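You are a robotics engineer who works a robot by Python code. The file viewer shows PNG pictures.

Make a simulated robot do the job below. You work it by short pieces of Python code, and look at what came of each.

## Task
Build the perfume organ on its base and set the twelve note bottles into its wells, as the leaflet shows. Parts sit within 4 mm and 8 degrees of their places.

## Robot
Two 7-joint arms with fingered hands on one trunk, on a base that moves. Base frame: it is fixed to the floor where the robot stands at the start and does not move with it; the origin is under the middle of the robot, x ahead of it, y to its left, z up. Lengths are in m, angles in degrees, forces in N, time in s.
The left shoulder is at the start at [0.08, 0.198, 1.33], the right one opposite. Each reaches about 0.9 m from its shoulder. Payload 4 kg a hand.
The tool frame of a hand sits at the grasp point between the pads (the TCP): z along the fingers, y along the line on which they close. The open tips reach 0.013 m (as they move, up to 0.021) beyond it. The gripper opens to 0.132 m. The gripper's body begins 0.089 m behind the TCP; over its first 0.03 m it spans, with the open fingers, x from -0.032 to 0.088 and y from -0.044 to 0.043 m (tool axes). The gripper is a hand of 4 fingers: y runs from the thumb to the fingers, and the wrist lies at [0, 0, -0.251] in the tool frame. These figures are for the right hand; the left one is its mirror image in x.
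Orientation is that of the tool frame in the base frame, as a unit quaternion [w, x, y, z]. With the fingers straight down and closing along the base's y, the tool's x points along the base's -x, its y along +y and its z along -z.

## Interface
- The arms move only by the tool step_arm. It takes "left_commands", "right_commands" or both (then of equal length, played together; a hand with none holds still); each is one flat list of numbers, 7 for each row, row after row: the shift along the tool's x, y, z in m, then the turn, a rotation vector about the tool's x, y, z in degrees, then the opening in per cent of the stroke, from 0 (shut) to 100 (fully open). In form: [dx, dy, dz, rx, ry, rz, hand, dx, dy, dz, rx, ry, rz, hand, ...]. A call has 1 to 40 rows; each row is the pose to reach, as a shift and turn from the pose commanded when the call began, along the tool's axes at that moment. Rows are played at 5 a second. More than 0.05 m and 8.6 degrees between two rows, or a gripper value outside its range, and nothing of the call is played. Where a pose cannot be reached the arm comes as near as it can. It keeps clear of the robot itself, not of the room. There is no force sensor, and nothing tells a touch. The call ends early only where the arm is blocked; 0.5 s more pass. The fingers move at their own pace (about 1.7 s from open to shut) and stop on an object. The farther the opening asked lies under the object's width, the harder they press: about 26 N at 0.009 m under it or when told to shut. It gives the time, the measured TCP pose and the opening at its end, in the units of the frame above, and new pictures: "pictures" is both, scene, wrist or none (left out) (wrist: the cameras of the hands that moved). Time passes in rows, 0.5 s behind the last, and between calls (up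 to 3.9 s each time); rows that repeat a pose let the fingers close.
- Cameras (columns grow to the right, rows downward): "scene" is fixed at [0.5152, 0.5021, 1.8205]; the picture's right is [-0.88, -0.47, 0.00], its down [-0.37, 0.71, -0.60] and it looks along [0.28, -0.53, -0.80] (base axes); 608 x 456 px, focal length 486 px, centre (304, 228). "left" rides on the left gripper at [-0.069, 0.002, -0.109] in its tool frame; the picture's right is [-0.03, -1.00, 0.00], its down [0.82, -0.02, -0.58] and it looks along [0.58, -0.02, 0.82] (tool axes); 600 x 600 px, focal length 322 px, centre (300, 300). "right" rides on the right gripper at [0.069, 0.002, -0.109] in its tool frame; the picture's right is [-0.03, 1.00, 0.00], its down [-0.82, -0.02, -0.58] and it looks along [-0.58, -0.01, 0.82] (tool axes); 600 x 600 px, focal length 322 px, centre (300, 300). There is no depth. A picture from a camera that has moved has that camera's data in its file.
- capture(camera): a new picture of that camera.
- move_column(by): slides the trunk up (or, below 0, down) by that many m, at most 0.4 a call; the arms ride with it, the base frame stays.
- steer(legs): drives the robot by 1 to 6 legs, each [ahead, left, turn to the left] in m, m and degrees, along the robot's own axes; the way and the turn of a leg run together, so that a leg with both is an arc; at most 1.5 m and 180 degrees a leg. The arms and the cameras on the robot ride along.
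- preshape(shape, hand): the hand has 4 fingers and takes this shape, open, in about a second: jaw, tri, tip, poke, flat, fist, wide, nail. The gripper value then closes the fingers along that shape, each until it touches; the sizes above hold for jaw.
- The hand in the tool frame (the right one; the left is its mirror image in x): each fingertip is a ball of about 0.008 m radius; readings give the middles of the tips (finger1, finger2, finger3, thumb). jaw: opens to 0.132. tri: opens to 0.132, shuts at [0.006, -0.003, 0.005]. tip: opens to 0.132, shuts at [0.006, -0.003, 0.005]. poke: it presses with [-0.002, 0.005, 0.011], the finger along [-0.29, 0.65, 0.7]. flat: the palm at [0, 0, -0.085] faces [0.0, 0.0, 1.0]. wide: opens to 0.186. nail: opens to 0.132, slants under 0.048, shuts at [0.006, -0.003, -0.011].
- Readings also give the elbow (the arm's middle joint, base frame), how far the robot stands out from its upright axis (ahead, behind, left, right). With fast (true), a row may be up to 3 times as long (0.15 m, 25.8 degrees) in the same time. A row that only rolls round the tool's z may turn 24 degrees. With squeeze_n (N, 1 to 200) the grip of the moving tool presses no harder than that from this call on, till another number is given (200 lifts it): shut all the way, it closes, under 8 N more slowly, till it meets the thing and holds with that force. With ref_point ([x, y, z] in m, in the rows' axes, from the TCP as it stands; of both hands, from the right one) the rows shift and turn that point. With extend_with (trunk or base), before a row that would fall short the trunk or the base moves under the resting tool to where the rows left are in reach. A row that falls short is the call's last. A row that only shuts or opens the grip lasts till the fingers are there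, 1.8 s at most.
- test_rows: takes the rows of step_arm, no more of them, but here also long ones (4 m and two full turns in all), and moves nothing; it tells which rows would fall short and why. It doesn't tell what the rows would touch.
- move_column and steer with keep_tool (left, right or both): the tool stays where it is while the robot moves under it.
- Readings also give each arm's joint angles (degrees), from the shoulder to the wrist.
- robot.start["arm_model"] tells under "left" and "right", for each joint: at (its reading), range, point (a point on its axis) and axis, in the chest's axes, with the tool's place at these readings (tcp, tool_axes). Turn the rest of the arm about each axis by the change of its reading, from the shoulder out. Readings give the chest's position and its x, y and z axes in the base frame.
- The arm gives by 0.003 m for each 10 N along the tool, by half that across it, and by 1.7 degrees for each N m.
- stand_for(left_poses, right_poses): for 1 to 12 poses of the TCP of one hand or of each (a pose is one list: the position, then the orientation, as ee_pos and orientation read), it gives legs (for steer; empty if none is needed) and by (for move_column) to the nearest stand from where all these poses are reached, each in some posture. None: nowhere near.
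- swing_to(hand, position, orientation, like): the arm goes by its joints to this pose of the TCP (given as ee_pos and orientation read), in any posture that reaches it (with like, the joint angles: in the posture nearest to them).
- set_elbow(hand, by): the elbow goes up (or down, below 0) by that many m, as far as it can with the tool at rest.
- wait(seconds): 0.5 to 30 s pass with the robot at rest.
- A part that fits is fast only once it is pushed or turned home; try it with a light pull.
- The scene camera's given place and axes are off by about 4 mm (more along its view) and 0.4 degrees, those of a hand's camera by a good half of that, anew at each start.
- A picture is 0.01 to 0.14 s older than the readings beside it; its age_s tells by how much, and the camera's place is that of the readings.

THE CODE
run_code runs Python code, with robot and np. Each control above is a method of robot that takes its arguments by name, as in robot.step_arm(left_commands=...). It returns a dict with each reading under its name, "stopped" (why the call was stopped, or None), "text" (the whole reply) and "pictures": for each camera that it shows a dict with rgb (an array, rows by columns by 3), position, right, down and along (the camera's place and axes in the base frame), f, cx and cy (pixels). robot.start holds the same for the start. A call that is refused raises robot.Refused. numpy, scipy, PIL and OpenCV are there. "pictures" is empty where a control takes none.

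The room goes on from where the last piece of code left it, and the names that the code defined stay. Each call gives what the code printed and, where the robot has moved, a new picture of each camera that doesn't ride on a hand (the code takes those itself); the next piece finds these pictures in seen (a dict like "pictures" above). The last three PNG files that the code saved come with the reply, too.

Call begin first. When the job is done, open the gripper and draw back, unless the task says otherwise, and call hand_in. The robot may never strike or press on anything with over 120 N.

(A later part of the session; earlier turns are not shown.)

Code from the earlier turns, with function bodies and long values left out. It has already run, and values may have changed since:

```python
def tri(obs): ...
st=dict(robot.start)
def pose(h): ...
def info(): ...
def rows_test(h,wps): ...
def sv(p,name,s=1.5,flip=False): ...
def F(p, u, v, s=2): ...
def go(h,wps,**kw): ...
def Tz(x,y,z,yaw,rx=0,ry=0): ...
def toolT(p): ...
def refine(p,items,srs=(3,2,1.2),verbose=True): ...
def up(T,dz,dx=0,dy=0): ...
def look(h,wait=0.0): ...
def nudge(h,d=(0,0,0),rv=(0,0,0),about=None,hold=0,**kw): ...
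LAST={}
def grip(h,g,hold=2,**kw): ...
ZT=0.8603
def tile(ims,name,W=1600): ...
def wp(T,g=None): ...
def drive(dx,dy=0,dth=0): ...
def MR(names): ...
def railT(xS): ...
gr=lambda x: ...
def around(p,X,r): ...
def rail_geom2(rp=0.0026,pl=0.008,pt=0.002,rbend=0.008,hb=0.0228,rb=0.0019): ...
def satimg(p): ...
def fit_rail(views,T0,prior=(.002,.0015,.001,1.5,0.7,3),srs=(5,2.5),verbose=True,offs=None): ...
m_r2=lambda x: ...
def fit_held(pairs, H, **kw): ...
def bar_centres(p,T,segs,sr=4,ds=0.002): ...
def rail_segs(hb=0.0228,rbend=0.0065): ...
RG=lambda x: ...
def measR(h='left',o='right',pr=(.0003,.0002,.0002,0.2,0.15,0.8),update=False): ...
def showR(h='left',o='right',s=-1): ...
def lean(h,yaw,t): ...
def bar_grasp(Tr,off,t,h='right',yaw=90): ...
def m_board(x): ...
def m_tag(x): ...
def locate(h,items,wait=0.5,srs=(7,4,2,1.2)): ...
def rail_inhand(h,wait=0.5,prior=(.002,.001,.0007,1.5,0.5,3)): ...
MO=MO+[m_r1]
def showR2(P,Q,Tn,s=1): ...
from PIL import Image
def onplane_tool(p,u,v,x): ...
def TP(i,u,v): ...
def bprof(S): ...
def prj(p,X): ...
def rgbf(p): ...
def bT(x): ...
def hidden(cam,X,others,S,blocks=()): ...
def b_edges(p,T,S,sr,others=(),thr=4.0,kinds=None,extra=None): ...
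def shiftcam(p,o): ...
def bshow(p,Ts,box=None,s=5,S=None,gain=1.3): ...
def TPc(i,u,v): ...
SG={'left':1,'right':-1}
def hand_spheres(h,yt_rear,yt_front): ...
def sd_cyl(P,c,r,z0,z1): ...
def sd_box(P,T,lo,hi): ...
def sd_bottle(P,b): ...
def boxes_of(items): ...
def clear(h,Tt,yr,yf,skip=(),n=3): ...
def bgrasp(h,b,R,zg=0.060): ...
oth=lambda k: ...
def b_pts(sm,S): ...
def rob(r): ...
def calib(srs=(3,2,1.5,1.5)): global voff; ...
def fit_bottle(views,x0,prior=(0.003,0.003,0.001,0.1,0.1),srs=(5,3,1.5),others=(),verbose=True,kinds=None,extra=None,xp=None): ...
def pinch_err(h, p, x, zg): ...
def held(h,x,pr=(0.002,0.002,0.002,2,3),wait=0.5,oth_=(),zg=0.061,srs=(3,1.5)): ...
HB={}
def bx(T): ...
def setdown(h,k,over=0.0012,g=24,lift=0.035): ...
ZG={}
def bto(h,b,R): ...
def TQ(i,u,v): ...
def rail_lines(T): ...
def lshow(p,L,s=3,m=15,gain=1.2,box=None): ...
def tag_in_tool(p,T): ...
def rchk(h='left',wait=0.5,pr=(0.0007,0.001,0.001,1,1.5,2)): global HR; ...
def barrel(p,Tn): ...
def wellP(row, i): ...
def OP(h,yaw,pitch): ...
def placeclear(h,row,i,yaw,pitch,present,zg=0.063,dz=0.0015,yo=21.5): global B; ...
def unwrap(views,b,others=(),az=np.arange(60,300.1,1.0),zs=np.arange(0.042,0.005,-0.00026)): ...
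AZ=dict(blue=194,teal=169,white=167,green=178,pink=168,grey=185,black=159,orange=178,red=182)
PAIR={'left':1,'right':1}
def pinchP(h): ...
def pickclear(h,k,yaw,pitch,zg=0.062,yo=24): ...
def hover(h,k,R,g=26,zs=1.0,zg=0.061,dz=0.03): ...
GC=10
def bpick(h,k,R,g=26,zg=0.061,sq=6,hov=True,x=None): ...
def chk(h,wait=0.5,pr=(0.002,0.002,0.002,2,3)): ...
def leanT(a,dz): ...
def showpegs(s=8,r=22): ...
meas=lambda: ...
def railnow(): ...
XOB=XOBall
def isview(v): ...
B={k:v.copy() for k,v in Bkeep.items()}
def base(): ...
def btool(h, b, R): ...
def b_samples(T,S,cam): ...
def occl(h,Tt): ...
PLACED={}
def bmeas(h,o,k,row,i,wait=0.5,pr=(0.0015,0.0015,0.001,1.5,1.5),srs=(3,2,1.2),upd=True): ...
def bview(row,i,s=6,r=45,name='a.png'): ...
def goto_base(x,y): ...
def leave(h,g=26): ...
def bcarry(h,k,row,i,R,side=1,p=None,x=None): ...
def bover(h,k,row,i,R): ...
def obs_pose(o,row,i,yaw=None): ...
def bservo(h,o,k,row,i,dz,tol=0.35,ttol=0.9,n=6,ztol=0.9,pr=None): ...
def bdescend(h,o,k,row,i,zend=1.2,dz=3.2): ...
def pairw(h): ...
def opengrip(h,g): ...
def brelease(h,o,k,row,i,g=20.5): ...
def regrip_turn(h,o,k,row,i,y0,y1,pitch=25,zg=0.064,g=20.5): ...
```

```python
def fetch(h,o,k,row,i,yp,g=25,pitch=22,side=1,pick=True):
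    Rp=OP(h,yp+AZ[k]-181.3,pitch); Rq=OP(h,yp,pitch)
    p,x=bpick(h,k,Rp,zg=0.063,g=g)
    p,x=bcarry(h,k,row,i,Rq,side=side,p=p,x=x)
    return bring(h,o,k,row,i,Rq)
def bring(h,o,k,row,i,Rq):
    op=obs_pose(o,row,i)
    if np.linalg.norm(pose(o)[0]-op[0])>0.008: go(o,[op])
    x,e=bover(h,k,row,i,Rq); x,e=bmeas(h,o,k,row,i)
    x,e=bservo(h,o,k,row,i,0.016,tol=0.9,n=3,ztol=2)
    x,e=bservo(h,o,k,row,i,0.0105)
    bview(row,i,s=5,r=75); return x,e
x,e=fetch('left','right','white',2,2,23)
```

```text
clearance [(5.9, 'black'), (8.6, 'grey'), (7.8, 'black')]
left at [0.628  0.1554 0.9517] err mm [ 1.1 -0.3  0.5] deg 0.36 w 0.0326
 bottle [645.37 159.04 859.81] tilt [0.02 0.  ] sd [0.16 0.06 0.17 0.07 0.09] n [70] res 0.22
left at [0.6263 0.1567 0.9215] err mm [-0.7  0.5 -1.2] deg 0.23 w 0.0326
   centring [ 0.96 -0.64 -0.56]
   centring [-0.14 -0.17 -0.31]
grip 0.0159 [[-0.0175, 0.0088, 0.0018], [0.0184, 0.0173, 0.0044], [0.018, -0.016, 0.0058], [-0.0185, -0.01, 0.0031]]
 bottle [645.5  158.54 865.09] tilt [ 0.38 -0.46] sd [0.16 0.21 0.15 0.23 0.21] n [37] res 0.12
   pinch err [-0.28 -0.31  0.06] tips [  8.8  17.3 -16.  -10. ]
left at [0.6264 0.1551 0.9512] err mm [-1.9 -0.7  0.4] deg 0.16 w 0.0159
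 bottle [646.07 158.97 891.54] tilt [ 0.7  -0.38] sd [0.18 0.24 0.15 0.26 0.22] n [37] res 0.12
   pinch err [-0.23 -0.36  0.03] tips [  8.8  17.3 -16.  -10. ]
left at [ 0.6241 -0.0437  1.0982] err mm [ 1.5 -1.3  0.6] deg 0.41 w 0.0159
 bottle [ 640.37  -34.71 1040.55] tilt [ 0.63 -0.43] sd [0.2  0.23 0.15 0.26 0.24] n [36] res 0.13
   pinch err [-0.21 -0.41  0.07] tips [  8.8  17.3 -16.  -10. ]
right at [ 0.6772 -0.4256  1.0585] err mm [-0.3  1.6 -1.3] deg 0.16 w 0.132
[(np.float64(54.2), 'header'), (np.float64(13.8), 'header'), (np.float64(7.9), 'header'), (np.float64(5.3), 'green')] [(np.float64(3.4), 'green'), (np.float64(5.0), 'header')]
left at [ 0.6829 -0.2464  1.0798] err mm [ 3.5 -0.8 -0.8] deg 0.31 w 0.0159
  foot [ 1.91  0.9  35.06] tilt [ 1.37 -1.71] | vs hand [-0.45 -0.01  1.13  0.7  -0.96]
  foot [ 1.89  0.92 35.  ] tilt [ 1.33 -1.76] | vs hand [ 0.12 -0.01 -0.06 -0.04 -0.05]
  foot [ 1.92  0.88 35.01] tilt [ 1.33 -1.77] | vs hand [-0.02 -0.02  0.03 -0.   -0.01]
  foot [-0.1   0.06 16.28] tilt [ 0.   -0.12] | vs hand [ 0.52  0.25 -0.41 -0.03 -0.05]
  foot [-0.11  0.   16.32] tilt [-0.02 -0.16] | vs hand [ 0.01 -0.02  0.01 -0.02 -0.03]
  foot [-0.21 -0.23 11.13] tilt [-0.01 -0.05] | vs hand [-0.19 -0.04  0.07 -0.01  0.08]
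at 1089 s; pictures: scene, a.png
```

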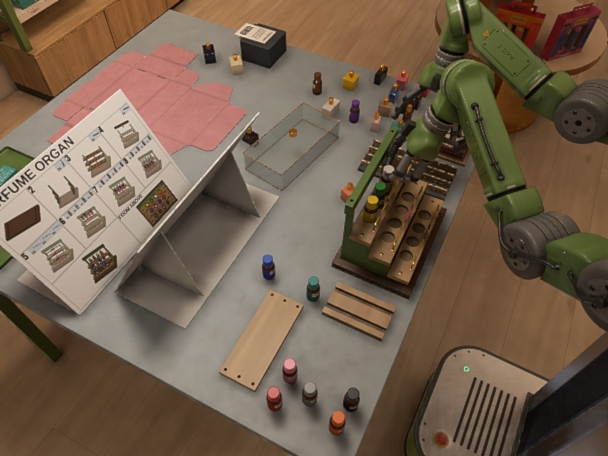

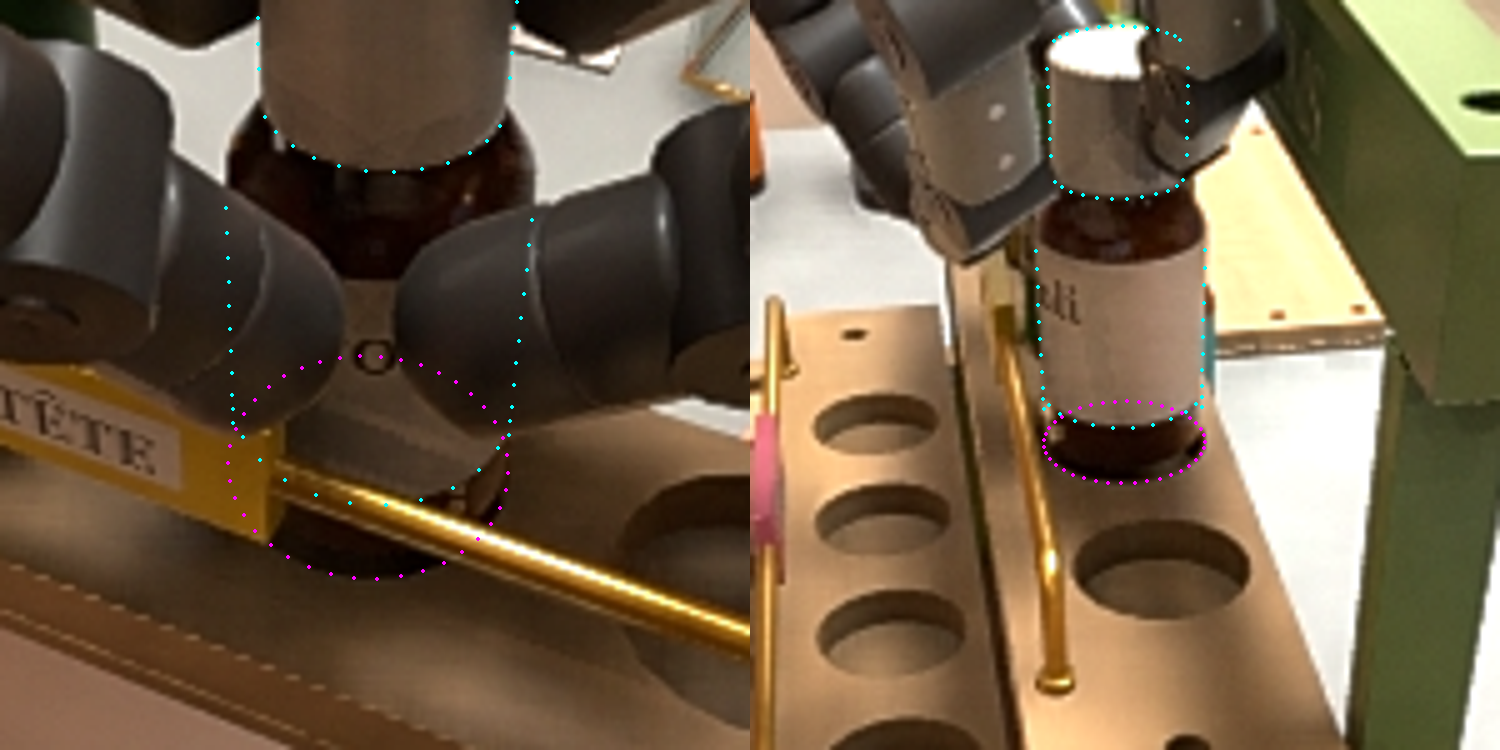

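```python
def finish(h,o,k,row,i):
    x,e,ok=bdescend(h,o,k,row,i); print(ok)
    if ok: x=brelease(h,o,k,row,i)
    bview(row,i,s=5,r=75); return ok
finish('left','right','white',2,2)
```

```text
foot [-0.1  -0.04  7.89] tilt [0.05 0.15] | vs hand [-0.09  0.12 -0.12  0.03  0.12]
  foot [0.15 0.18 4.56] tilt [0.06 0.15] | vs hand [ 0.13  0.11 -0.17  0.06  0.13]
  foot [0.25 0.16 1.47] tilt [0.1  0.21] | vs hand [ 0.05  0.07 -0.02  0.08  0.01]
True
grip 0.0271 [[-0.0176, 0.0208, 0.0054], [0.0186, 0.023, 0.0052], [0.0177, -0.0222, 0.0053], [-0.018, -0.0209, 0.0043]]
 bottle [ 697.6  -238.25  984.51] tilt [-0.34  0.83] sd [0.21 0.14 0.11 0.17 0.27] n [48, 31] res 0.21
SEATED white [ 0.22 -0.02 -0.27] tilt [-0.34  0.83]
at 1096 s; pictures: scene, c.png, a.png
```

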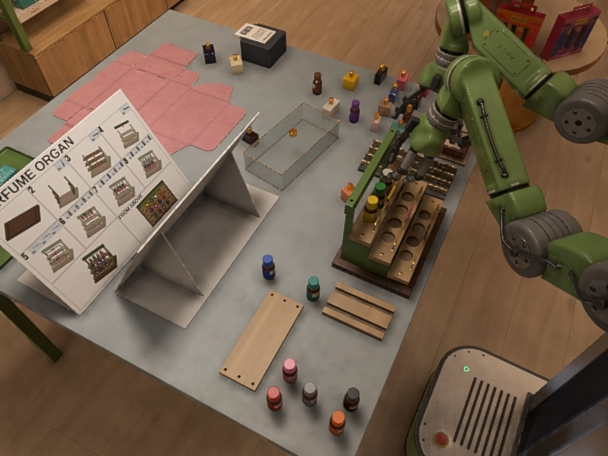

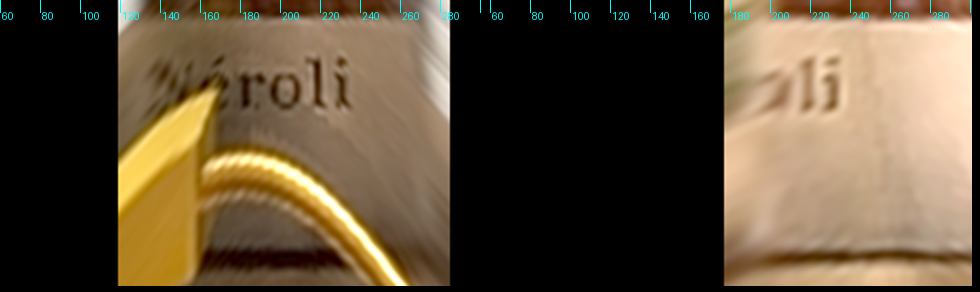

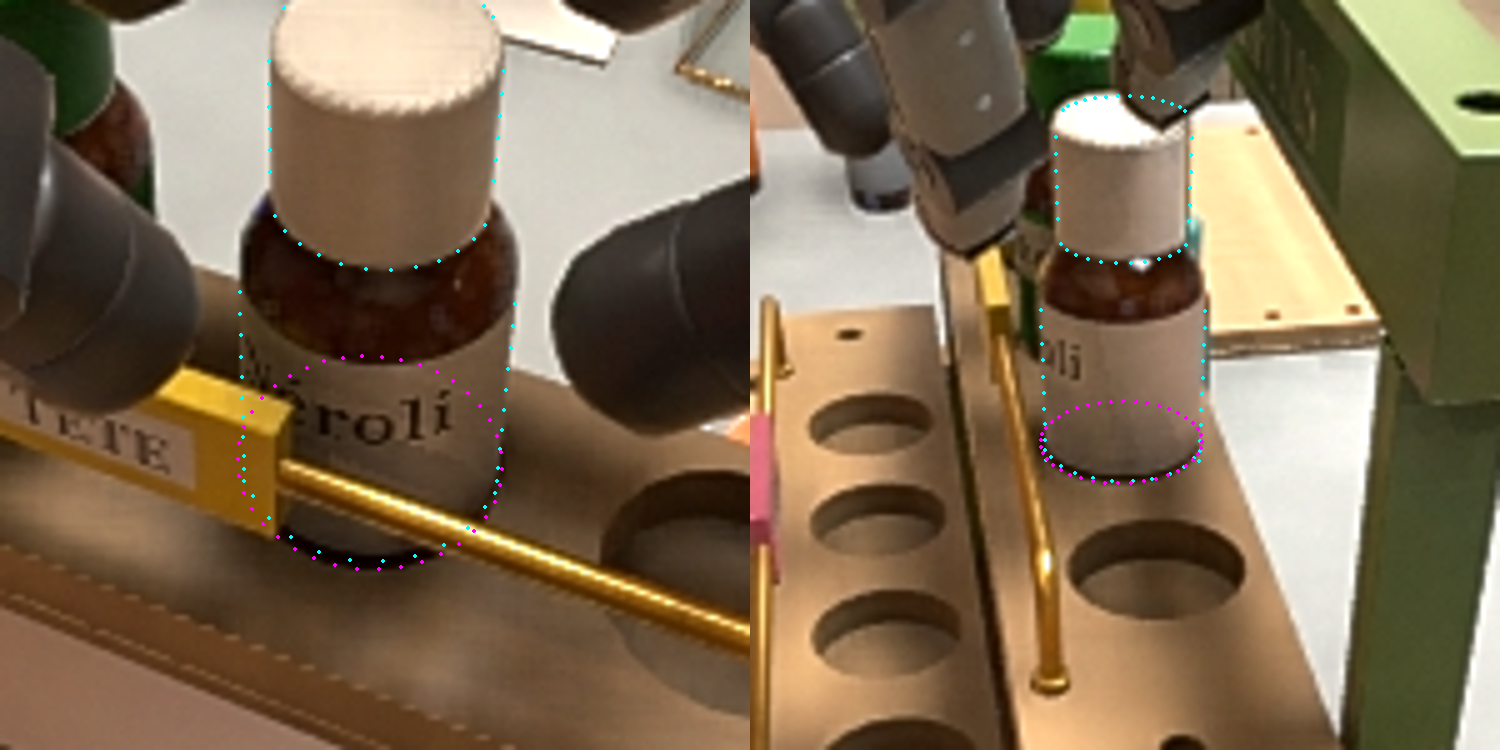

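```python
leave('left')
go('left',[((0.62,-0.03,1.07),OP('left',0,15),26)])
PAIR['left']=-1
print([(y,)+tuple(map(str,pickclear('left','black',y,0))) for y in(-100,-90,-75,-60,-45,-30)])
Rg=OP('left',-65,0); T=bgrasp('left',B['black'],Rg,0.061); print(rows_test('left',[wp(up(T,0.09),26),wp(T,26)])[:200])
p,x=bpick('left','black',Rg)
Rd=OP('left',-65+22,0)
go('left',[wp(bto('left',[0.571,0.192,ZT+0.025],Rg),GC),wp(bto('left',[0.59,0.14,ZT+0.025],Rg),GC),wp(bto('left',[0.62,0.10,ZT+0.025],Rd),GC),wp(bto('left',[0.62,0.10,ZT+0.007],Rd),GC)],step=0.02)
p,x=chk('left')
def setdown(h,k,over=0.0008,g=24,lift=0.035):
    p=look(h,0.5); zb=(toolT(p)@HB[h])[2,3]
    nudge(h,(0,0,ZT-zb-over),step=0.003,hold=1)
    opengrip(h,g)
    p=look(h,0.5); x=bx(toolT(p)@HB[h]); x[2]=ZT; x[3:]=0
    x=fit_bottle([p],x,others=oth(k)); print('   released; pinch err',pinch_err(h,p,x,ZG[h]).round(2))
    nudge(h,(0,0,lift),step=0.012)
    p=look(h,0.5); x=fit_bottle([p],x,others=oth(k)); B[k]=np.r_[x[:2],ZT,0,0]
    return p,x
p,x=setdown('left','black'); PAIR['left']=1; AZ['black']=181
sv(p,'a.png',1.5,True)
```

```text
left at [ 0.6258 -0.2473  1.0966] err mm [-1.2  0.6  0.4] deg 0.33 w 0.0339
left at [ 0.6194 -0.0295  1.0707] err mm [-0.6  0.5  0.7] deg 0.24 w 0.0343
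[(-100, '31.0', 'grey'), (-90, '26.1', 'grey'), (-75, '22.0', 'grey'), (-60, '21.6', 'orange'), (-45, '13.0', 'orange'), (-30, '4.4', 'orange')]
every row is in reach
clearance [(20.5, 'grey'), (24.2, 'orange'), (24.0, 'orange')]
left at [0.579  0.1769 0.9572] err mm [1.2 0.2 0.9] deg 0.25 w 0.0343
 bottle [570.   194.14 859.9 ] tilt [ 0.06 -0.1 ] sd [0.07 0.08 0.29 0.08 0.07] n [70] res 0.17
left at [0.5777 0.1782 0.9261] err mm [ 0.1  0.4 -1.8] deg 0.25 w 0.0343
   centring [ 0.17 -2.83 -1.03]
   centring [-0.01 -0.2   0.49]
grip 0.0179 [[-0.0182, 0.0163, 0.0051], [0.0178, 0.0091, 0.0017], [0.0179, -0.0097, 0.0019], [-0.0179, -0.0176, 0.0051]]
 bottle [569.14 193.74 866.2 ] tilt [-0.74  1.55] sd [0.08 0.07 0.27 0.13 0.1 ] n [56] res 0.14
   pinch err [0.76 0.17 0.98] tips [ 16.3   9.1  -9.7 -17.6]
left at [0.6337 0.0857 0.9338] err mm [ 0.5 -2.   0.5] deg 0.42 w 0.0174
 bottle [622.67 100.39 868.35] tilt [ 0.06 -0.61] sd [0.07 0.07 0.28 0.12 0.12] n [57] res 0.14
   pinch err [0.37 0.13 0.51] tips [ 16.3   9.1  -9.7 -17.6]
grip 0.0319 [[-0.0177, 0.0238, 0.006], [0.0184, 0.0232, 0.0052], [0.0184, -0.0231, 0.0047], [-0.0183, -0.0231, 0.0047]]
 bottle [619.88 101.08 860.77] tilt [0.   0.03] sd [0.06 0.06 0.19 0.07 0.07] n [70] res 0.15
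   released; pinch err [0.39 0.23 0.54]
 bottle [621.49 100.59 860.49] tilt [-0.    0.02] sd [0.07 0.07 0.28 0.07 0.07] n [70] res 0.12
at 1117 s; pictures: scene, a.png
```

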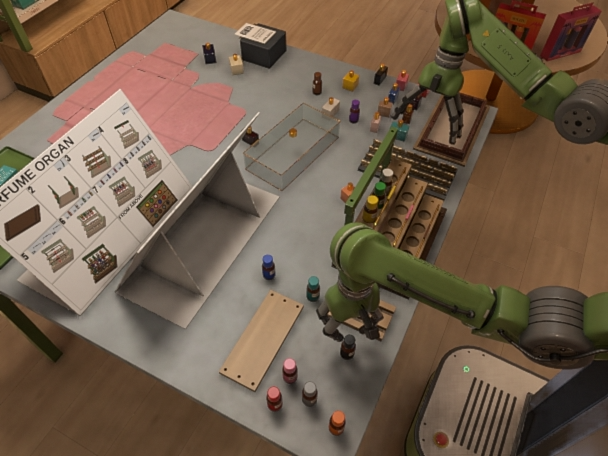

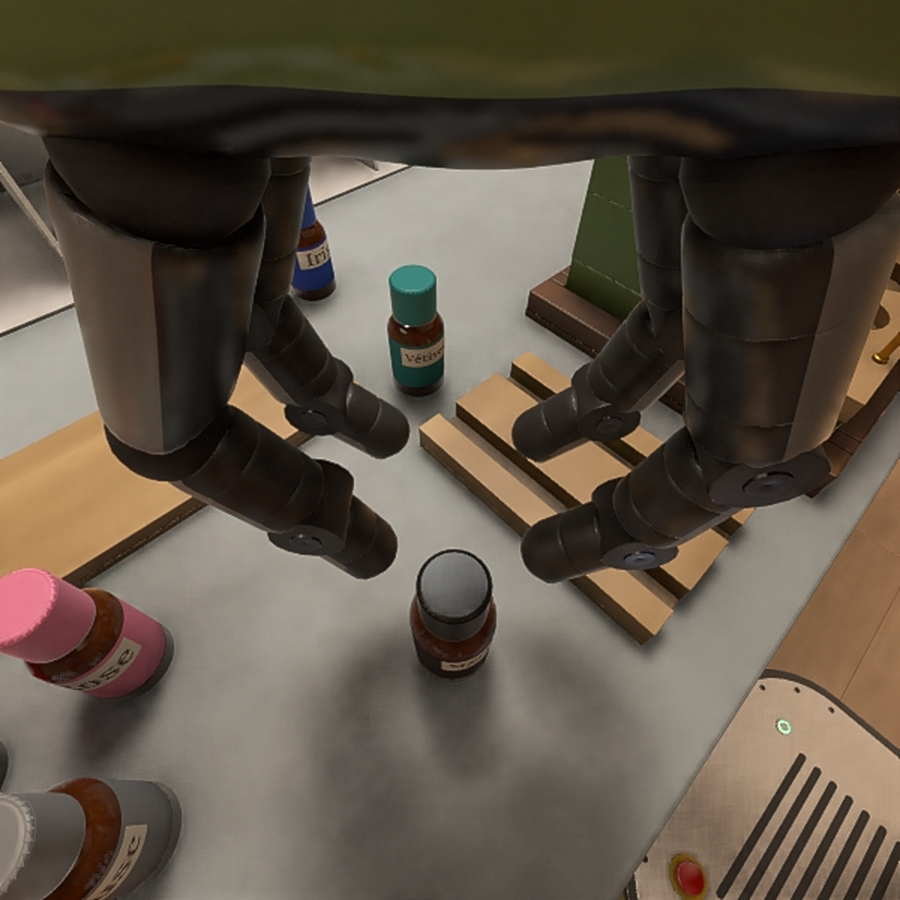

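```python
go('left',[((0.62,0.12,1.0),OP('left',-20,5),26),((0.60,0.20,1.0),OP('left',12,20),26)])
x,e=fetch('left','right','orange',2,3,23)
```

```text
left at [0.5996 0.2023 1.003 ] err mm [-0.4  2.3  3. ] deg 0.33 w 0.0353
clearance [(41.5, 'table'), (42.0, 'grey'), (41.5, 'table')]
left at [0.5581 0.237  0.9496] err mm [-0.1 -0.7 -1.6] deg 0.26 w 0.0327
 bottle [576.6  243.63 858.68] tilt [0.05 0.04] sd [0.16 0.07 0.18 0.07 0.09] n [70] res 0.19
left at [0.5581 0.2369 0.9225] err mm [-1.  -0.5  0.9] deg 0.14 w 0.0327
   centring [ 1.57  0.17 -2.04]
   centring [-0.06 -0.73 -0.03]
   centring [-0.31  0.17  0.09]
grip 0.0135 [[-0.0183, 0.0141, 0.0052], [0.0179, 0.0169, 0.005], [0.0178, -0.0165, 0.006], [-0.0176, -0.0143, 0.0047]]
 bottle [576.9  243.3  865.23] tilt [-0.12 -0.21] sd [0.18 0.17 0.16 0.2  0.22] n [39] res 0.18
   pinch err [-0.51  0.34 -0.28] tips [ 14.1  16.9 -16.5 -14.3]
left at [0.5586 0.2372 0.9526] err mm [0.6 1.5 1.6] deg 0.00 w 0.0138
 bottle [575.92 246.09 889.56] tilt [0.68 0.02] sd [0.18 0.17 0.16 0.21 0.22] n [37] res 0.14
   pinch err [-0.66  0.15 -0.22] tips [ 14.1  16.5 -15.9 -14.3]
left at [ 0.6231 -0.0434  1.097 ] err mm [-0.1 -0.8 -1. ] deg 0.32 w 0.0135
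 bottle [ 639.08  -33.72 1036.64] tilt [ 0.35 -0.88] sd [0.17 0.16 0.16 0.19 0.21] n [38] res 0.14
   pinch err [-2.07 -0.25  0.41] tips [ 14.1  15.9 -16.6 -14.3]
right at [ 0.6785 -0.4723  1.0596] err mm [ 0.1 -1.1 -0.2] deg 0.34 w 0.132
[(np.float64(53.7), 'header'), (np.float64(13.6), 'header'), (np.float64(7.3), 'header'), (np.float64(5.2), 'white')] [(np.float64(3.3), 'white'), (np.float64(4.5), 'header')]
left at [ 0.6819 -0.2886  1.0812] err mm [0.9 1.2 0.2] deg 0.37 w 0.0134
  foot [-1.77  1.35 37.11] tilt [ 1.26 -1.18] | vs hand [-2.18 -0.42  1.96  1.09 -0.97]
  foot [-1.89  1.4  37.21] tilt [ 1.24 -1.27] | vs hand [-0.07  0.02  0.08 -0.02 -0.08]
  foot [-1.88  1.42 37.24] tilt [ 1.24 -1.27] | vs hand [ 0.02  0.   -0.02  0.    0.  ]
  foot [-0.04  0.12 16.53] tilt [ 0.05 -0.18] | vs hand [ 0.09  0.14 -0.1  -0.05 -0.01]
  foot [-0.14  0.14 16.68] tilt [ 0.01 -0.21] | vs hand [ 0.05 -0.05 -0.02 -0.05 -0.01]
  foot [ 0.03 -0.21 11.02] tilt [-0.05 -0.15] | vs hand [-0.07 -0.   -0.02 -0.01  0.02]
at 1145 s; pictures: scene, a.png
```

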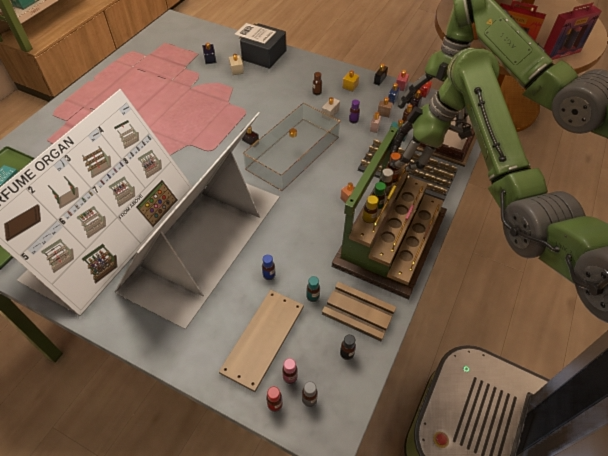

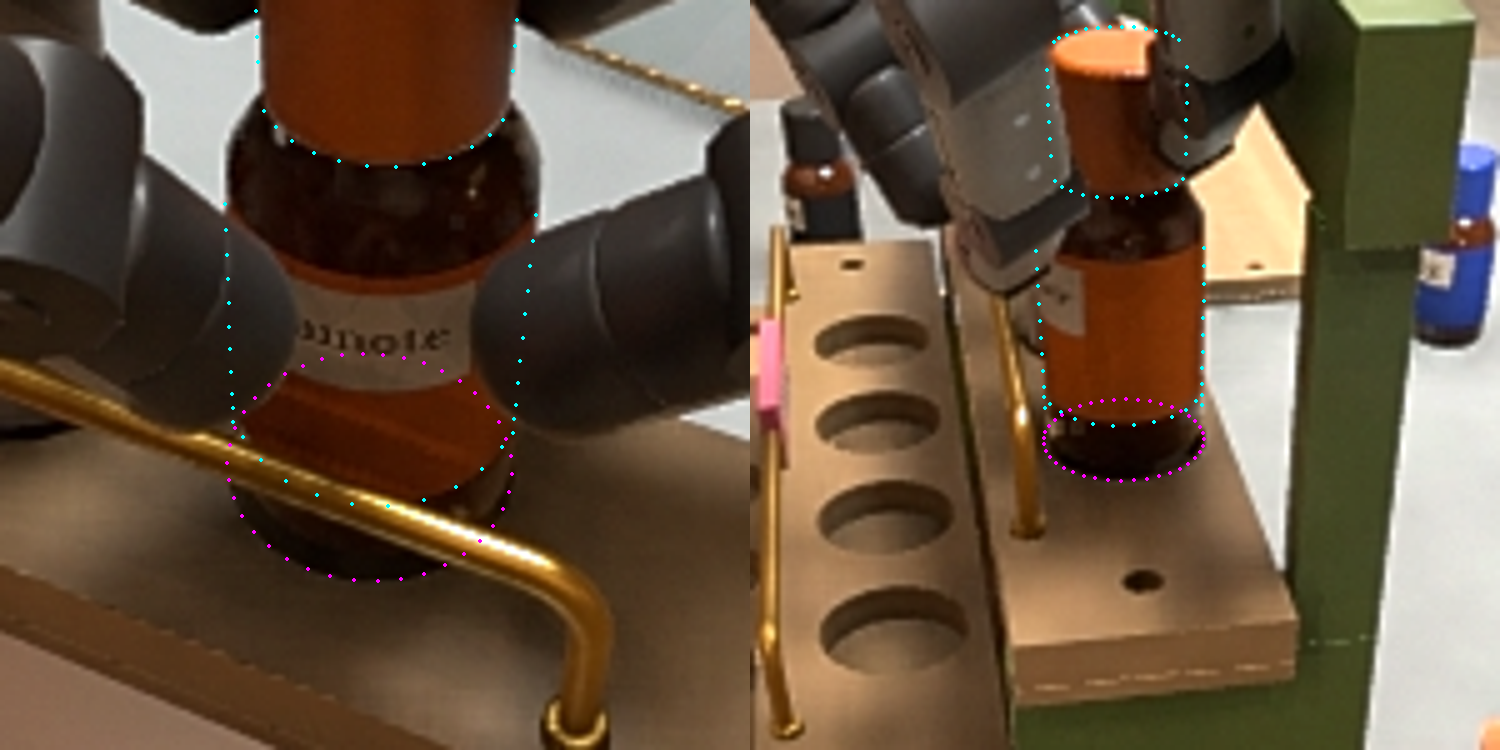

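```python
finish('left','right','orange',2,3)
```

```text
foot [-0.36  0.78  6.77] tilt [-0.04  0.23] | vs hand [-0.13  0.13 -0.39 -0.03  0.4 ]
  foot [-0.31 -0.4   4.95] tilt [-0.15 -0.  ] | vs hand [ 0.16 -0.18  0.19 -0.06 -0.23]
  foot [-0.18 -0.47  0.34] tilt [-0.17  0.5 ] | vs hand [-0.14  0.12 -0.41 -0.08  0.57]
True
grip 0.0262 [[-0.018, 0.021, 0.0054], [0.0182, 0.0161, 0.0025], [0.0182, -0.0163, 0.0042], [-0.0178, -0.021, 0.0047]]
grip 0.0262 [[-0.018, 0.021, 0.0054], [0.0184, 0.0187, 0.005], [0.0176, -0.018, 0.0053], [-0.0178, -0.021, 0.0047]]
grip 0.0267 [[-0.018, 0.021, 0.0054], [0.0177, 0.022, 0.0063], [0.0175, -0.0207, 0.0053], [-0.0178, -0.021, 0.0047]]
 bottle [ 698.24 -281.97  984.16] tilt [-0.35  1.35] sd [0.2  0.13 0.15 0.18 0.33] n [51, 31] res 0.33
SEATED orange [-0.05  0.25 -0.62] tilt [-0.35  1.35]
at 1155 s; pictures: scene, c.png, a.png
```

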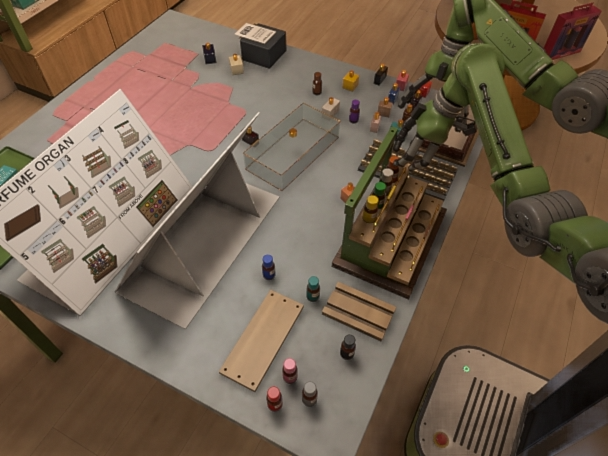

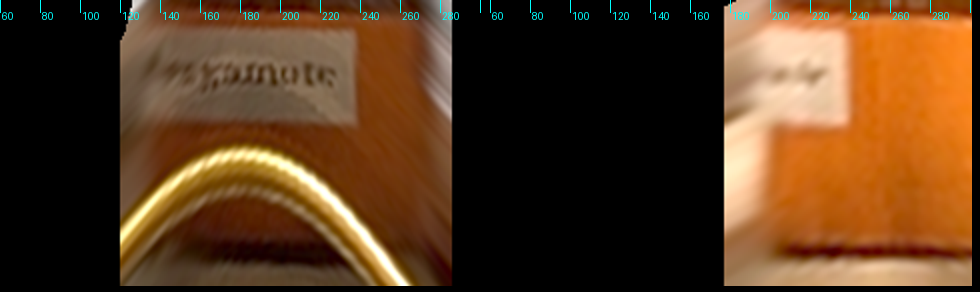

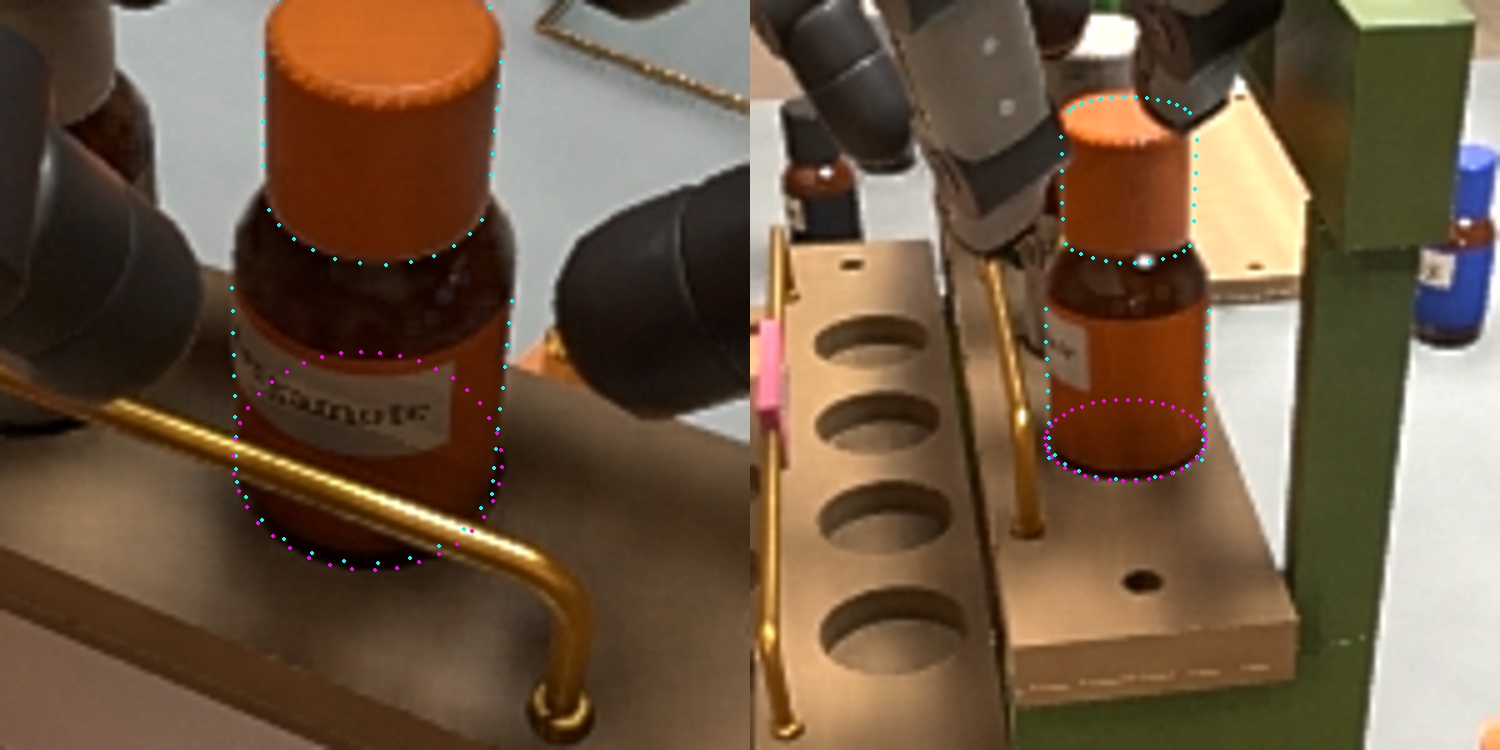

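```python
leave('left')
def park(h):
    b=base(); s=SG[h]; w=[((b[0]+0.48,b[1]+s*0.14,1.13),OP(h,0,25),26),((b[0]+0.585,b[1]+s*0.20,1.215),OP(h,0,55),26)]
    r=rows_test(h,w); print(r[:100]); assert r.startswith('every'); go(h,w)
park('left')
go('right',[((0.68,-0.46,1.06),OP('right',30,12),60),((0.70,-0.42,1.06),OP('right',0,15),60)] if False else [((0.67,-0.47,1.06),OP('right',30,12),60),((0.67,-0.44,1.06),OP('right',0,15),60)])
info()
drive(0,-0.26); info()
```

```text
left at [ 0.628  -0.2912  1.0951] err mm [-2.8  0.3 -0.2] deg 0.00 w 0.0343
every row is in reach
left at [0.755  0.0332 1.216 ] err mm [1.6 0.1 1. ] deg 0.33 w 0.0343
right at [ 0.67   -0.4415  1.0616] err mm [ 0.  -1.5  1.6] deg 0.33 w 0.079
left [0.7544 0.0343 1.214 ] z [ 0.8184 -0.0054 -0.5747] y [-0.0054 -1.      0.0017] w 0.0343 q [1.2, -17.8, 50.6, 106.8, 149.2, 102.0, 57.6] elb [0.3198, 0.0321, 1.1495]
right [ 0.67   -0.4415  1.0616] z [ 0.2598  0.0045 -0.9656] y [-0.0045  1.      0.0034] w 0.079 q [12.0, -16.0, 55.7, 84.0, 129.4, 140.4, 24.8] elb [0.3379, -0.3852, 1.162]
base [0.1684, -0.1669, -0.4] chest [0.1725, -0.1669, 1.4309] t 1163.9 [0.612, 0.275, 0.275, 0.345]
base [0.1679, -0.4276, -0.2]
left [ 0.7527 -0.2306  1.2132] z [ 0.8168 -0.0045 -0.5769] y [-0.0062 -1.     -0.001 ] w 0.0343 q [1.2, -17.8, 50.6, 106.8, 149.2, 102.0, 57.6] elb [0.3181, -0.2304, 1.1484]
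right [ 0.6675 -0.7043  1.0615] z [ 0.2598  0.004  -0.9656] y [-0.0005  1.      0.004 ] w 0.079 q [11.9, -16.0, 55.8, 84.1, 129.4, 140.4, 24.8] elb [0.3337, -0.6447, 1.1615]
base [0.1679, -0.4276, -0.2] chest [0.1702, -0.4286, 1.4314] t 1168.0 [0.612, 0.275, 0.275, 0.345]
at 1168 s; pictures: scene
```

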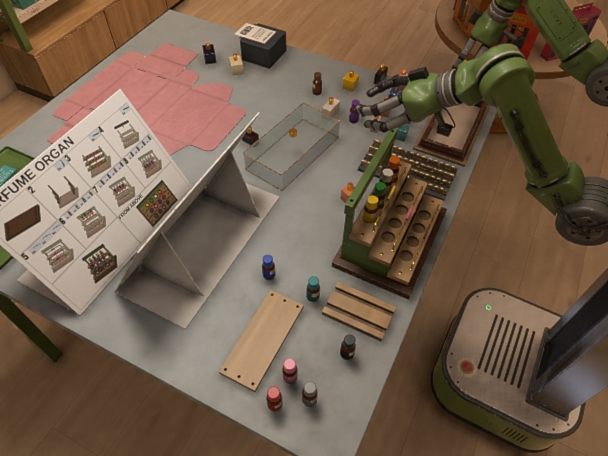

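```python
drive(0.21,0)
VP=[]
for pos,yaw,pt in [((0.88,-0.60,1.03),0,12),((0.89,-0.62,1.02),50,12),((0.90,-0.55,1.03),-45,12),((1.01,-0.62,1.03),0,20)]:
    w=[(pos,OP('right',yaw,pt),100)]; r=rows_test('right',w)
    if not r.startswith('every'): print(r[:200]); continue
    go('right',w,hold=2); VP.append(look('right',0.5))
tile([Image.fromarray(p['rgb'][::-1,::-1]).resize((800,800),Image.BICUBIC) for p in VP],'a.png'); info()
```

```text
base [0.3813, -0.435, -0.7]
right at [ 0.8798 -0.5989  1.0332] err mm [-0.2  1.1  3.2] deg 0.13 w 0.1308
right at [ 0.8919 -0.6211  1.0211] err mm [ 1.9 -1.1  1.1] deg 0.61 w 0.1308
right at [ 0.8993 -0.5491  1.0266] err mm [-0.7  0.9 -3.4] deg 0.36 w 0.1308
right at [ 1.0113 -0.6211  1.0324] err mm [ 1.3 -1.1  2.4] deg 0.30 w 0.1308
left [ 0.9656 -0.2313  1.2146] z [ 0.8178 -0.0063 -0.5754] y [-0.0072 -1.      0.0008] w 0.0343 q [1.2, -17.9, 50.7, 106.9, 149.1, 102.0, 57.6] elb [0.5337, -0.2319, 1.1502]
right [ 1.0113 -0.6214  1.0325] z [ 0.3445 -0.0043 -0.9388] y [ 0.0027  1.     -0.0036] w 0.1308 q [-1.5, 11.0, 31.6, 73.5, 139.7, 118.0, 51.3] elb [0.6294, -0.6225, 1.1673]
base [0.3813, -0.435, -0.7] chest [0.3836, -0.4304, 1.4311] t 1183.3 [0.662, 0.275, 0.275, 0.275]
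at 1183 s; pictures: scene, a.png
```

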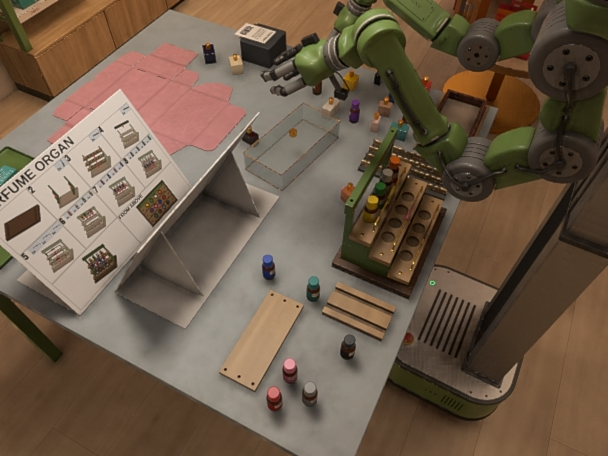

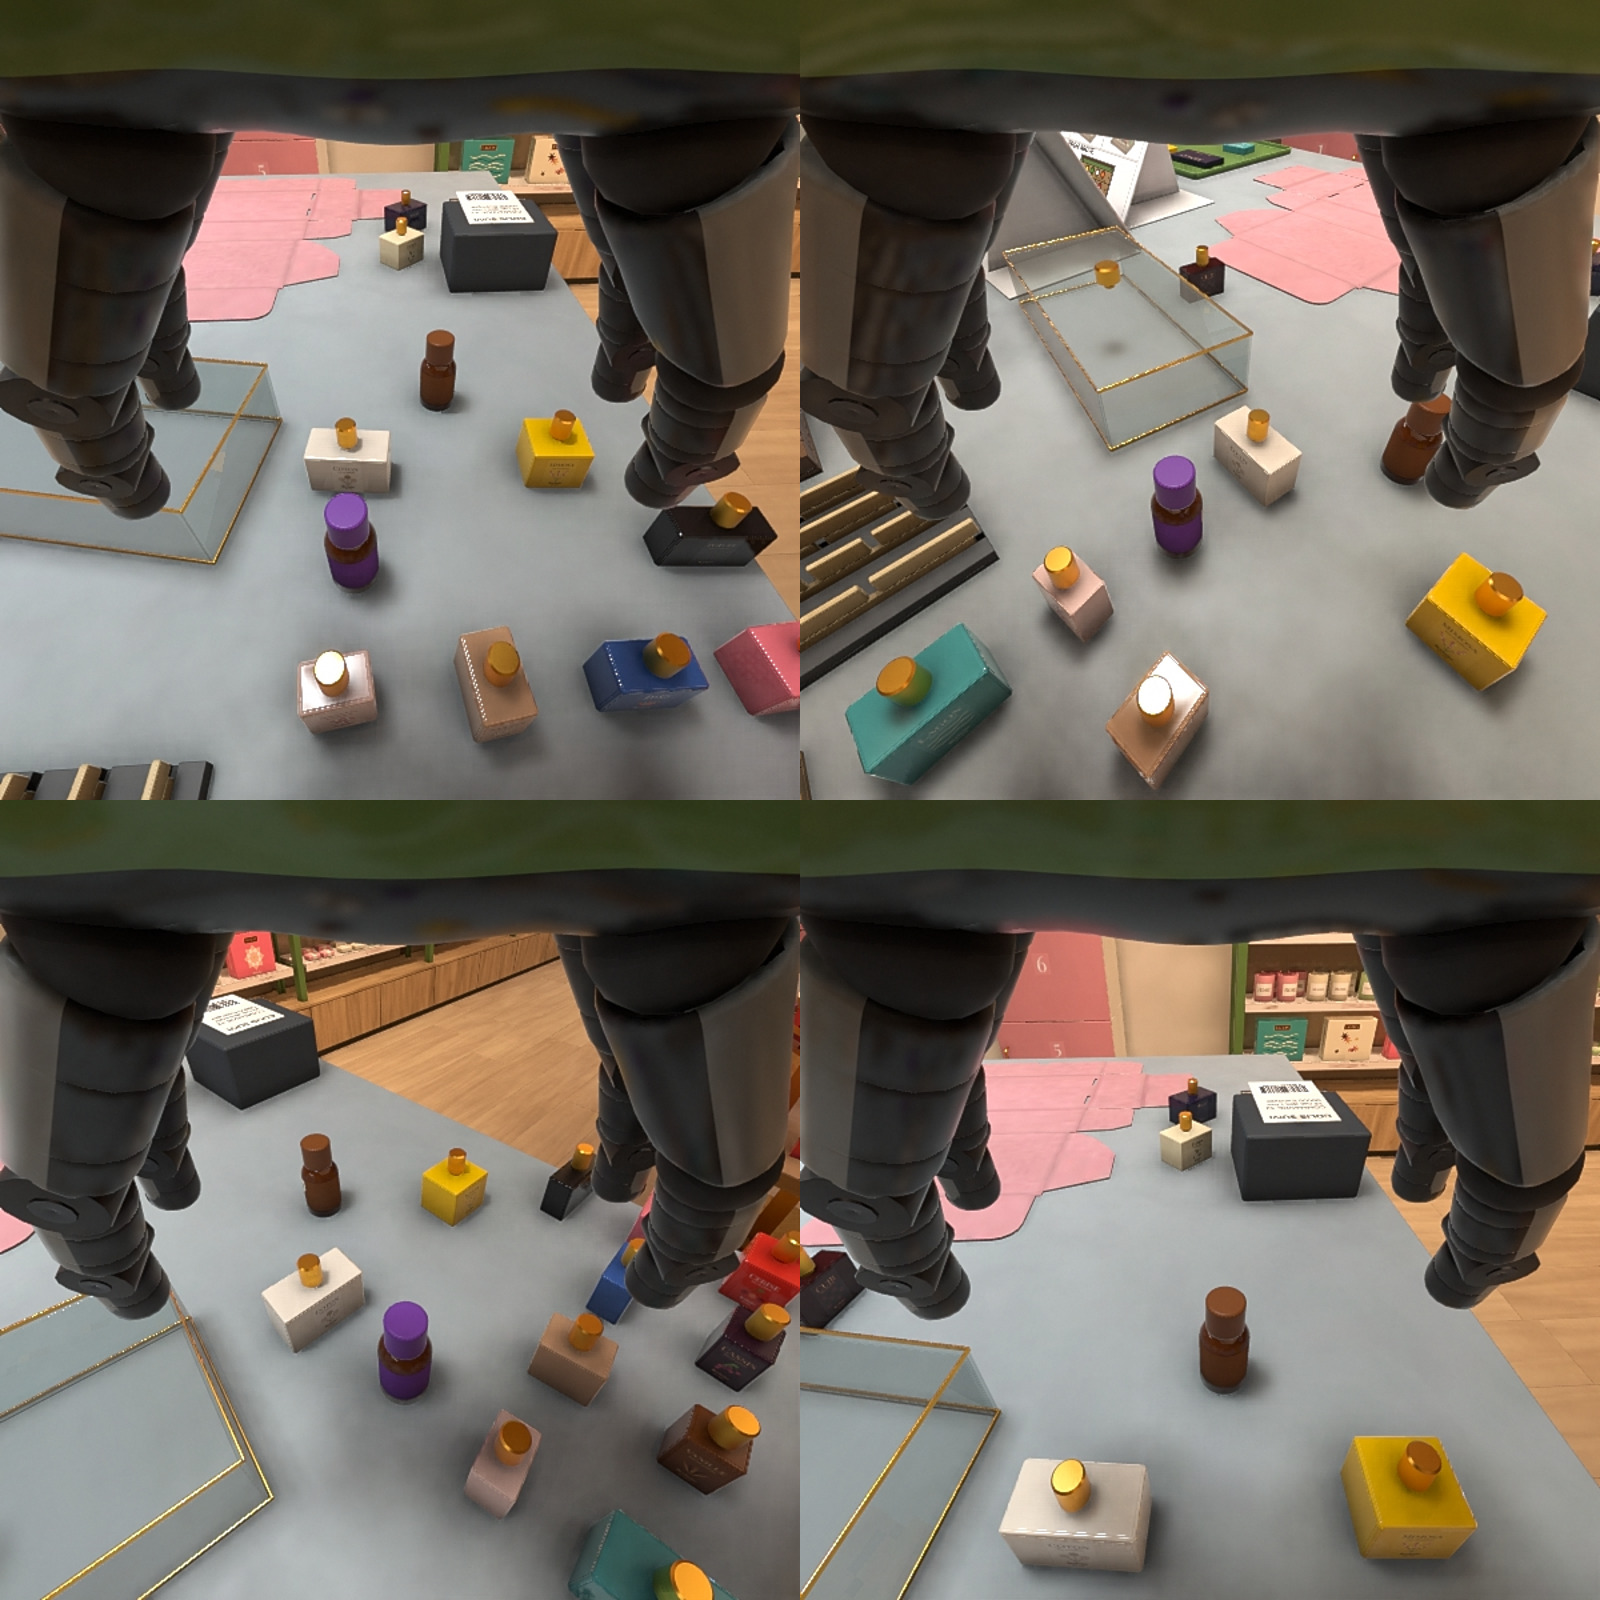

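```python
def TV(i,u,v): return F(VP[i],(u-(i%2)*800)*.75,(v-(i//2)*800)*.75,1)
ob={'purple':[(0,346,511),(1,1174,471),(2,405,1318)],'brown':[(0,440,337),(2,315,1141),(3,1226,1298)],
'sqwhite':[(0,346,423),(1,1258,416),(2,309,1262),(3,1069,1475)],'sqyellow':[(0,566,416),(1,1503,587),(2,458,1154),(3,1424,1457)],
'sqpink':[(0,330,667),(1,1058,561),(2,515,1436)],'sqtan':[(0,505,657),(1,1156,694),(2,588,1326)],'lidcorner':[(0,180,513),(1,1100,391),(2,244,1461)],'lidfar':[(0,268,365),(1,1251,333),(3,968,1349)]}
OP_={}
for k,o in ob.items():
    X,r=tri([TV(*a) for a in o]); OP_[k]=X; print(k,X.round(4),np.abs(r).max().round(1))
for k in('purple','brown'):
    x=fit_bottle(VP[:3] if k=='purple' else [VP[0],VP[2],VP[3]],np.r_[OP_[k][:2],ZT,0,0]); B[k]=np.r_[x[:2],ZT,0,0]
for k in('sqwhite','sqyellow','sqpink','sqtan'):
    c=OP_[k]; XOB.append((k,Tz(c[0],c[1],ZT,0),np.array([-.02,-.025,0]),np.array([.02,.025,c[2]-ZT-0.012]))); XOB.append((k,Tz(c[0],c[1],ZT,0),np.array([-.007,-.007,0]),np.array([.007,.007,c[2]-ZT])))
c=OP_['lidcorner']; XOB.append(('lid',Tz(c[0],c[1],ZT,0),np.array([-.003,-.003,0]),np.array([.17,.3,c[2]-ZT+0.002])))
for pr_ in(1,-1):
    PAIR['right']=pr_
    for k in('purple','brown'): print(pr_,k,[(y,)+tuple(map(str,pickclear('right',k,y,0))) for y in(-90,-70,-45,-20,0,30)])
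PAIR['right']=1
for k in('purple','brown'):
  for y in(-80,-60,-40):
    T=bgrasp('right',B[k],OP('right',y,0),0.061); print(k,y,rows_test('right',[wp(up(T,0.09),26),wp(T,26)])[:160])
```

```text
purple [ 0.9146 -0.571   0.9298] 2.8
brown [ 1.0727 -0.636   0.9299] 1.2
sqwhite [ 0.9892 -0.5648  0.9178] 1.6
sqyellow [ 0.9923 -0.7148  0.9169] 2.2
sqpink [ 0.845  -0.5679  0.9168] 2.6
sqtan [ 0.8473 -0.6431  0.9157] 1.3
lidcorner [ 0.9213 -0.4796  0.9218] 2.0
lidfar [ 1.0479 -0.5012  0.9231] 1.4
 bottle [ 914.42 -570.21  859.13] tilt [0.09 0.03] sd [0.06 0.05 0.11 0.07 0.07] n [70, 70, 55] res 0.26
 bottle [1072.99 -636.49  858.9 ] tilt [0.   0.06] sd [0.15 0.07 0.17 0.08 0.09] n [69, 64, 69] res 0.38
1 purple [(-90, '22.3', 'sqpink'), (-70, '14.8', 'sqpink'), (-45, '10.9', 'sqpink'), (-20, '11.0', 'sqpink'), (0, '14.1', 'sqpink'), (30, '10.6', 'sqpink')]
1 brown [(-90, '32.8', 'sqwhite'), (-70, '31.3', 'sqwhite'), (-45, '37.3', 'sqwhite'), (-20, '35.2', 'sqwhite'), (0, '31.2', 'sqwhite'), (30, '37.2', 'sqwhite')]
-1 purple [(-90, '22.3', 'sqpink'), (-70, '18.3', 'sqwhite'), (-45, '12.6', 'sqwhite'), (-20, '12.8', 'sqwhite'), (0, '17.0', 'sqwhite'), (30, '12.2', 'sqwhite')]
-1 brown [(-90, '33.6', 'sqyellow'), (-70, '40.2', 'sqyellow'), (-45, '44.1', 'sqyellow'), (-20, '50.9', 'sqyellow'), (0, '54.0', 'table'), (30, '47.1', 'sqwhite')]
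purple -80 every row is in reach
purple -60 every row is in reach
purple -40 every row is in reach
brown -80 right hand would fall short: row 6 (row 6: the arm is stretched; short by 0.033 m and 0.0 degrees; the last pose is in reach with the trunk moved by -0.05 m; wi
brown -60 right hand would fall short: row 5 (row 5: the arm is stretched; short by 0.015 m and 0.0 degrees; the last pose is in reach with the trunk moved by -0.05 m; wi
brown -40 every row is in reach
at 1183 s; pictures: scene
```

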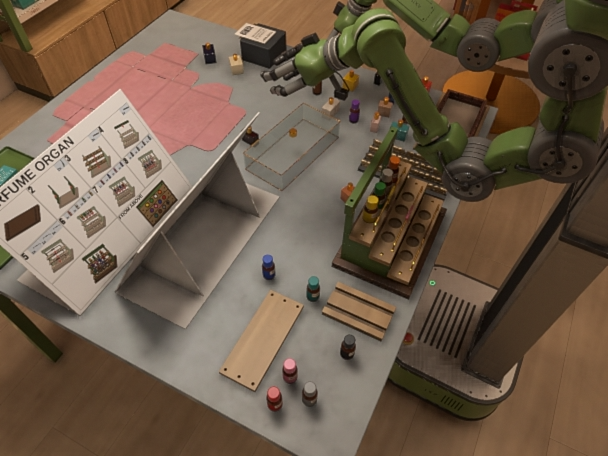

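```python
Rg=OP('right',-80,0)
go('right',[((0.93,-0.59,1.03),OP('right',-40,8),26)])
p,x=bpick('right','purple',Rg)
HB['right']=np.linalg.inv(toolT(p))@bT(x)
go('right',[wp(bto('right',[0.914,-0.57,ZT+0.03],Rg),GC)],step=0.012); p,x=chk('right')
bshow(p,[bT(x)],box=[150,130,450,430],s=3).save('a.png')
```

```text
right at [ 0.9298 -0.5901  1.0286] err mm [-0.2 -0.1 -1.4] deg 0.56 w 0.0473
clearance [(17.0, 'sqpink'), (21.4, 'sqpink'), (24.7, 'sqpink')]
right at [ 0.9087 -0.554   0.9574] err mm [-2.6 -1.5  1.1] deg 0.23 w 0.0349
 bottle [ 915.57 -572.75  860.36] tilt [0.06 0.06] sd [0.06 0.15 0.28 0.09 0.07] n [70] res 0.16
right at [ 0.9127 -0.5532  0.9271] err mm [ 0.3  1.8 -1.3] deg 0.24 w 0.0349
   centring [-0.38 -2.59 -2.05]
   centring [-0.13 -0.09  0.14]
grip 0.0191 [[0.0181, 0.0092, 0.0024], [-0.018, 0.0168, 0.005], [-0.0183, -0.0161, 0.0053], [0.0182, -0.0118, 0.0026]]
 bottle [ 916.27 -572.82  865.45] tilt [-0.5   0.61] sd [0.16 0.32 0.3  0.43 0.19] n [36] res 0.08
   pinch err [ 0.42 -0.    0.47] tips [  9.2  16.8 -16.1 -11.8]
right at [ 0.9119 -0.5527  0.957 ] err mm [ 1.  -0.4  0.7] deg 0.34 w 0.0191
 bottle [ 911.53 -570.87  892.1 ] tilt [0.3  0.88] sd [0.15 0.26 0.29 0.34 0.18] n [35] res 0.08
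   pinch err [ 0.44 -0.08  0.4 ] tips [  9.2  16.8 -16.1 -11.8]
at 1199 s; pictures: scene, a.png
```

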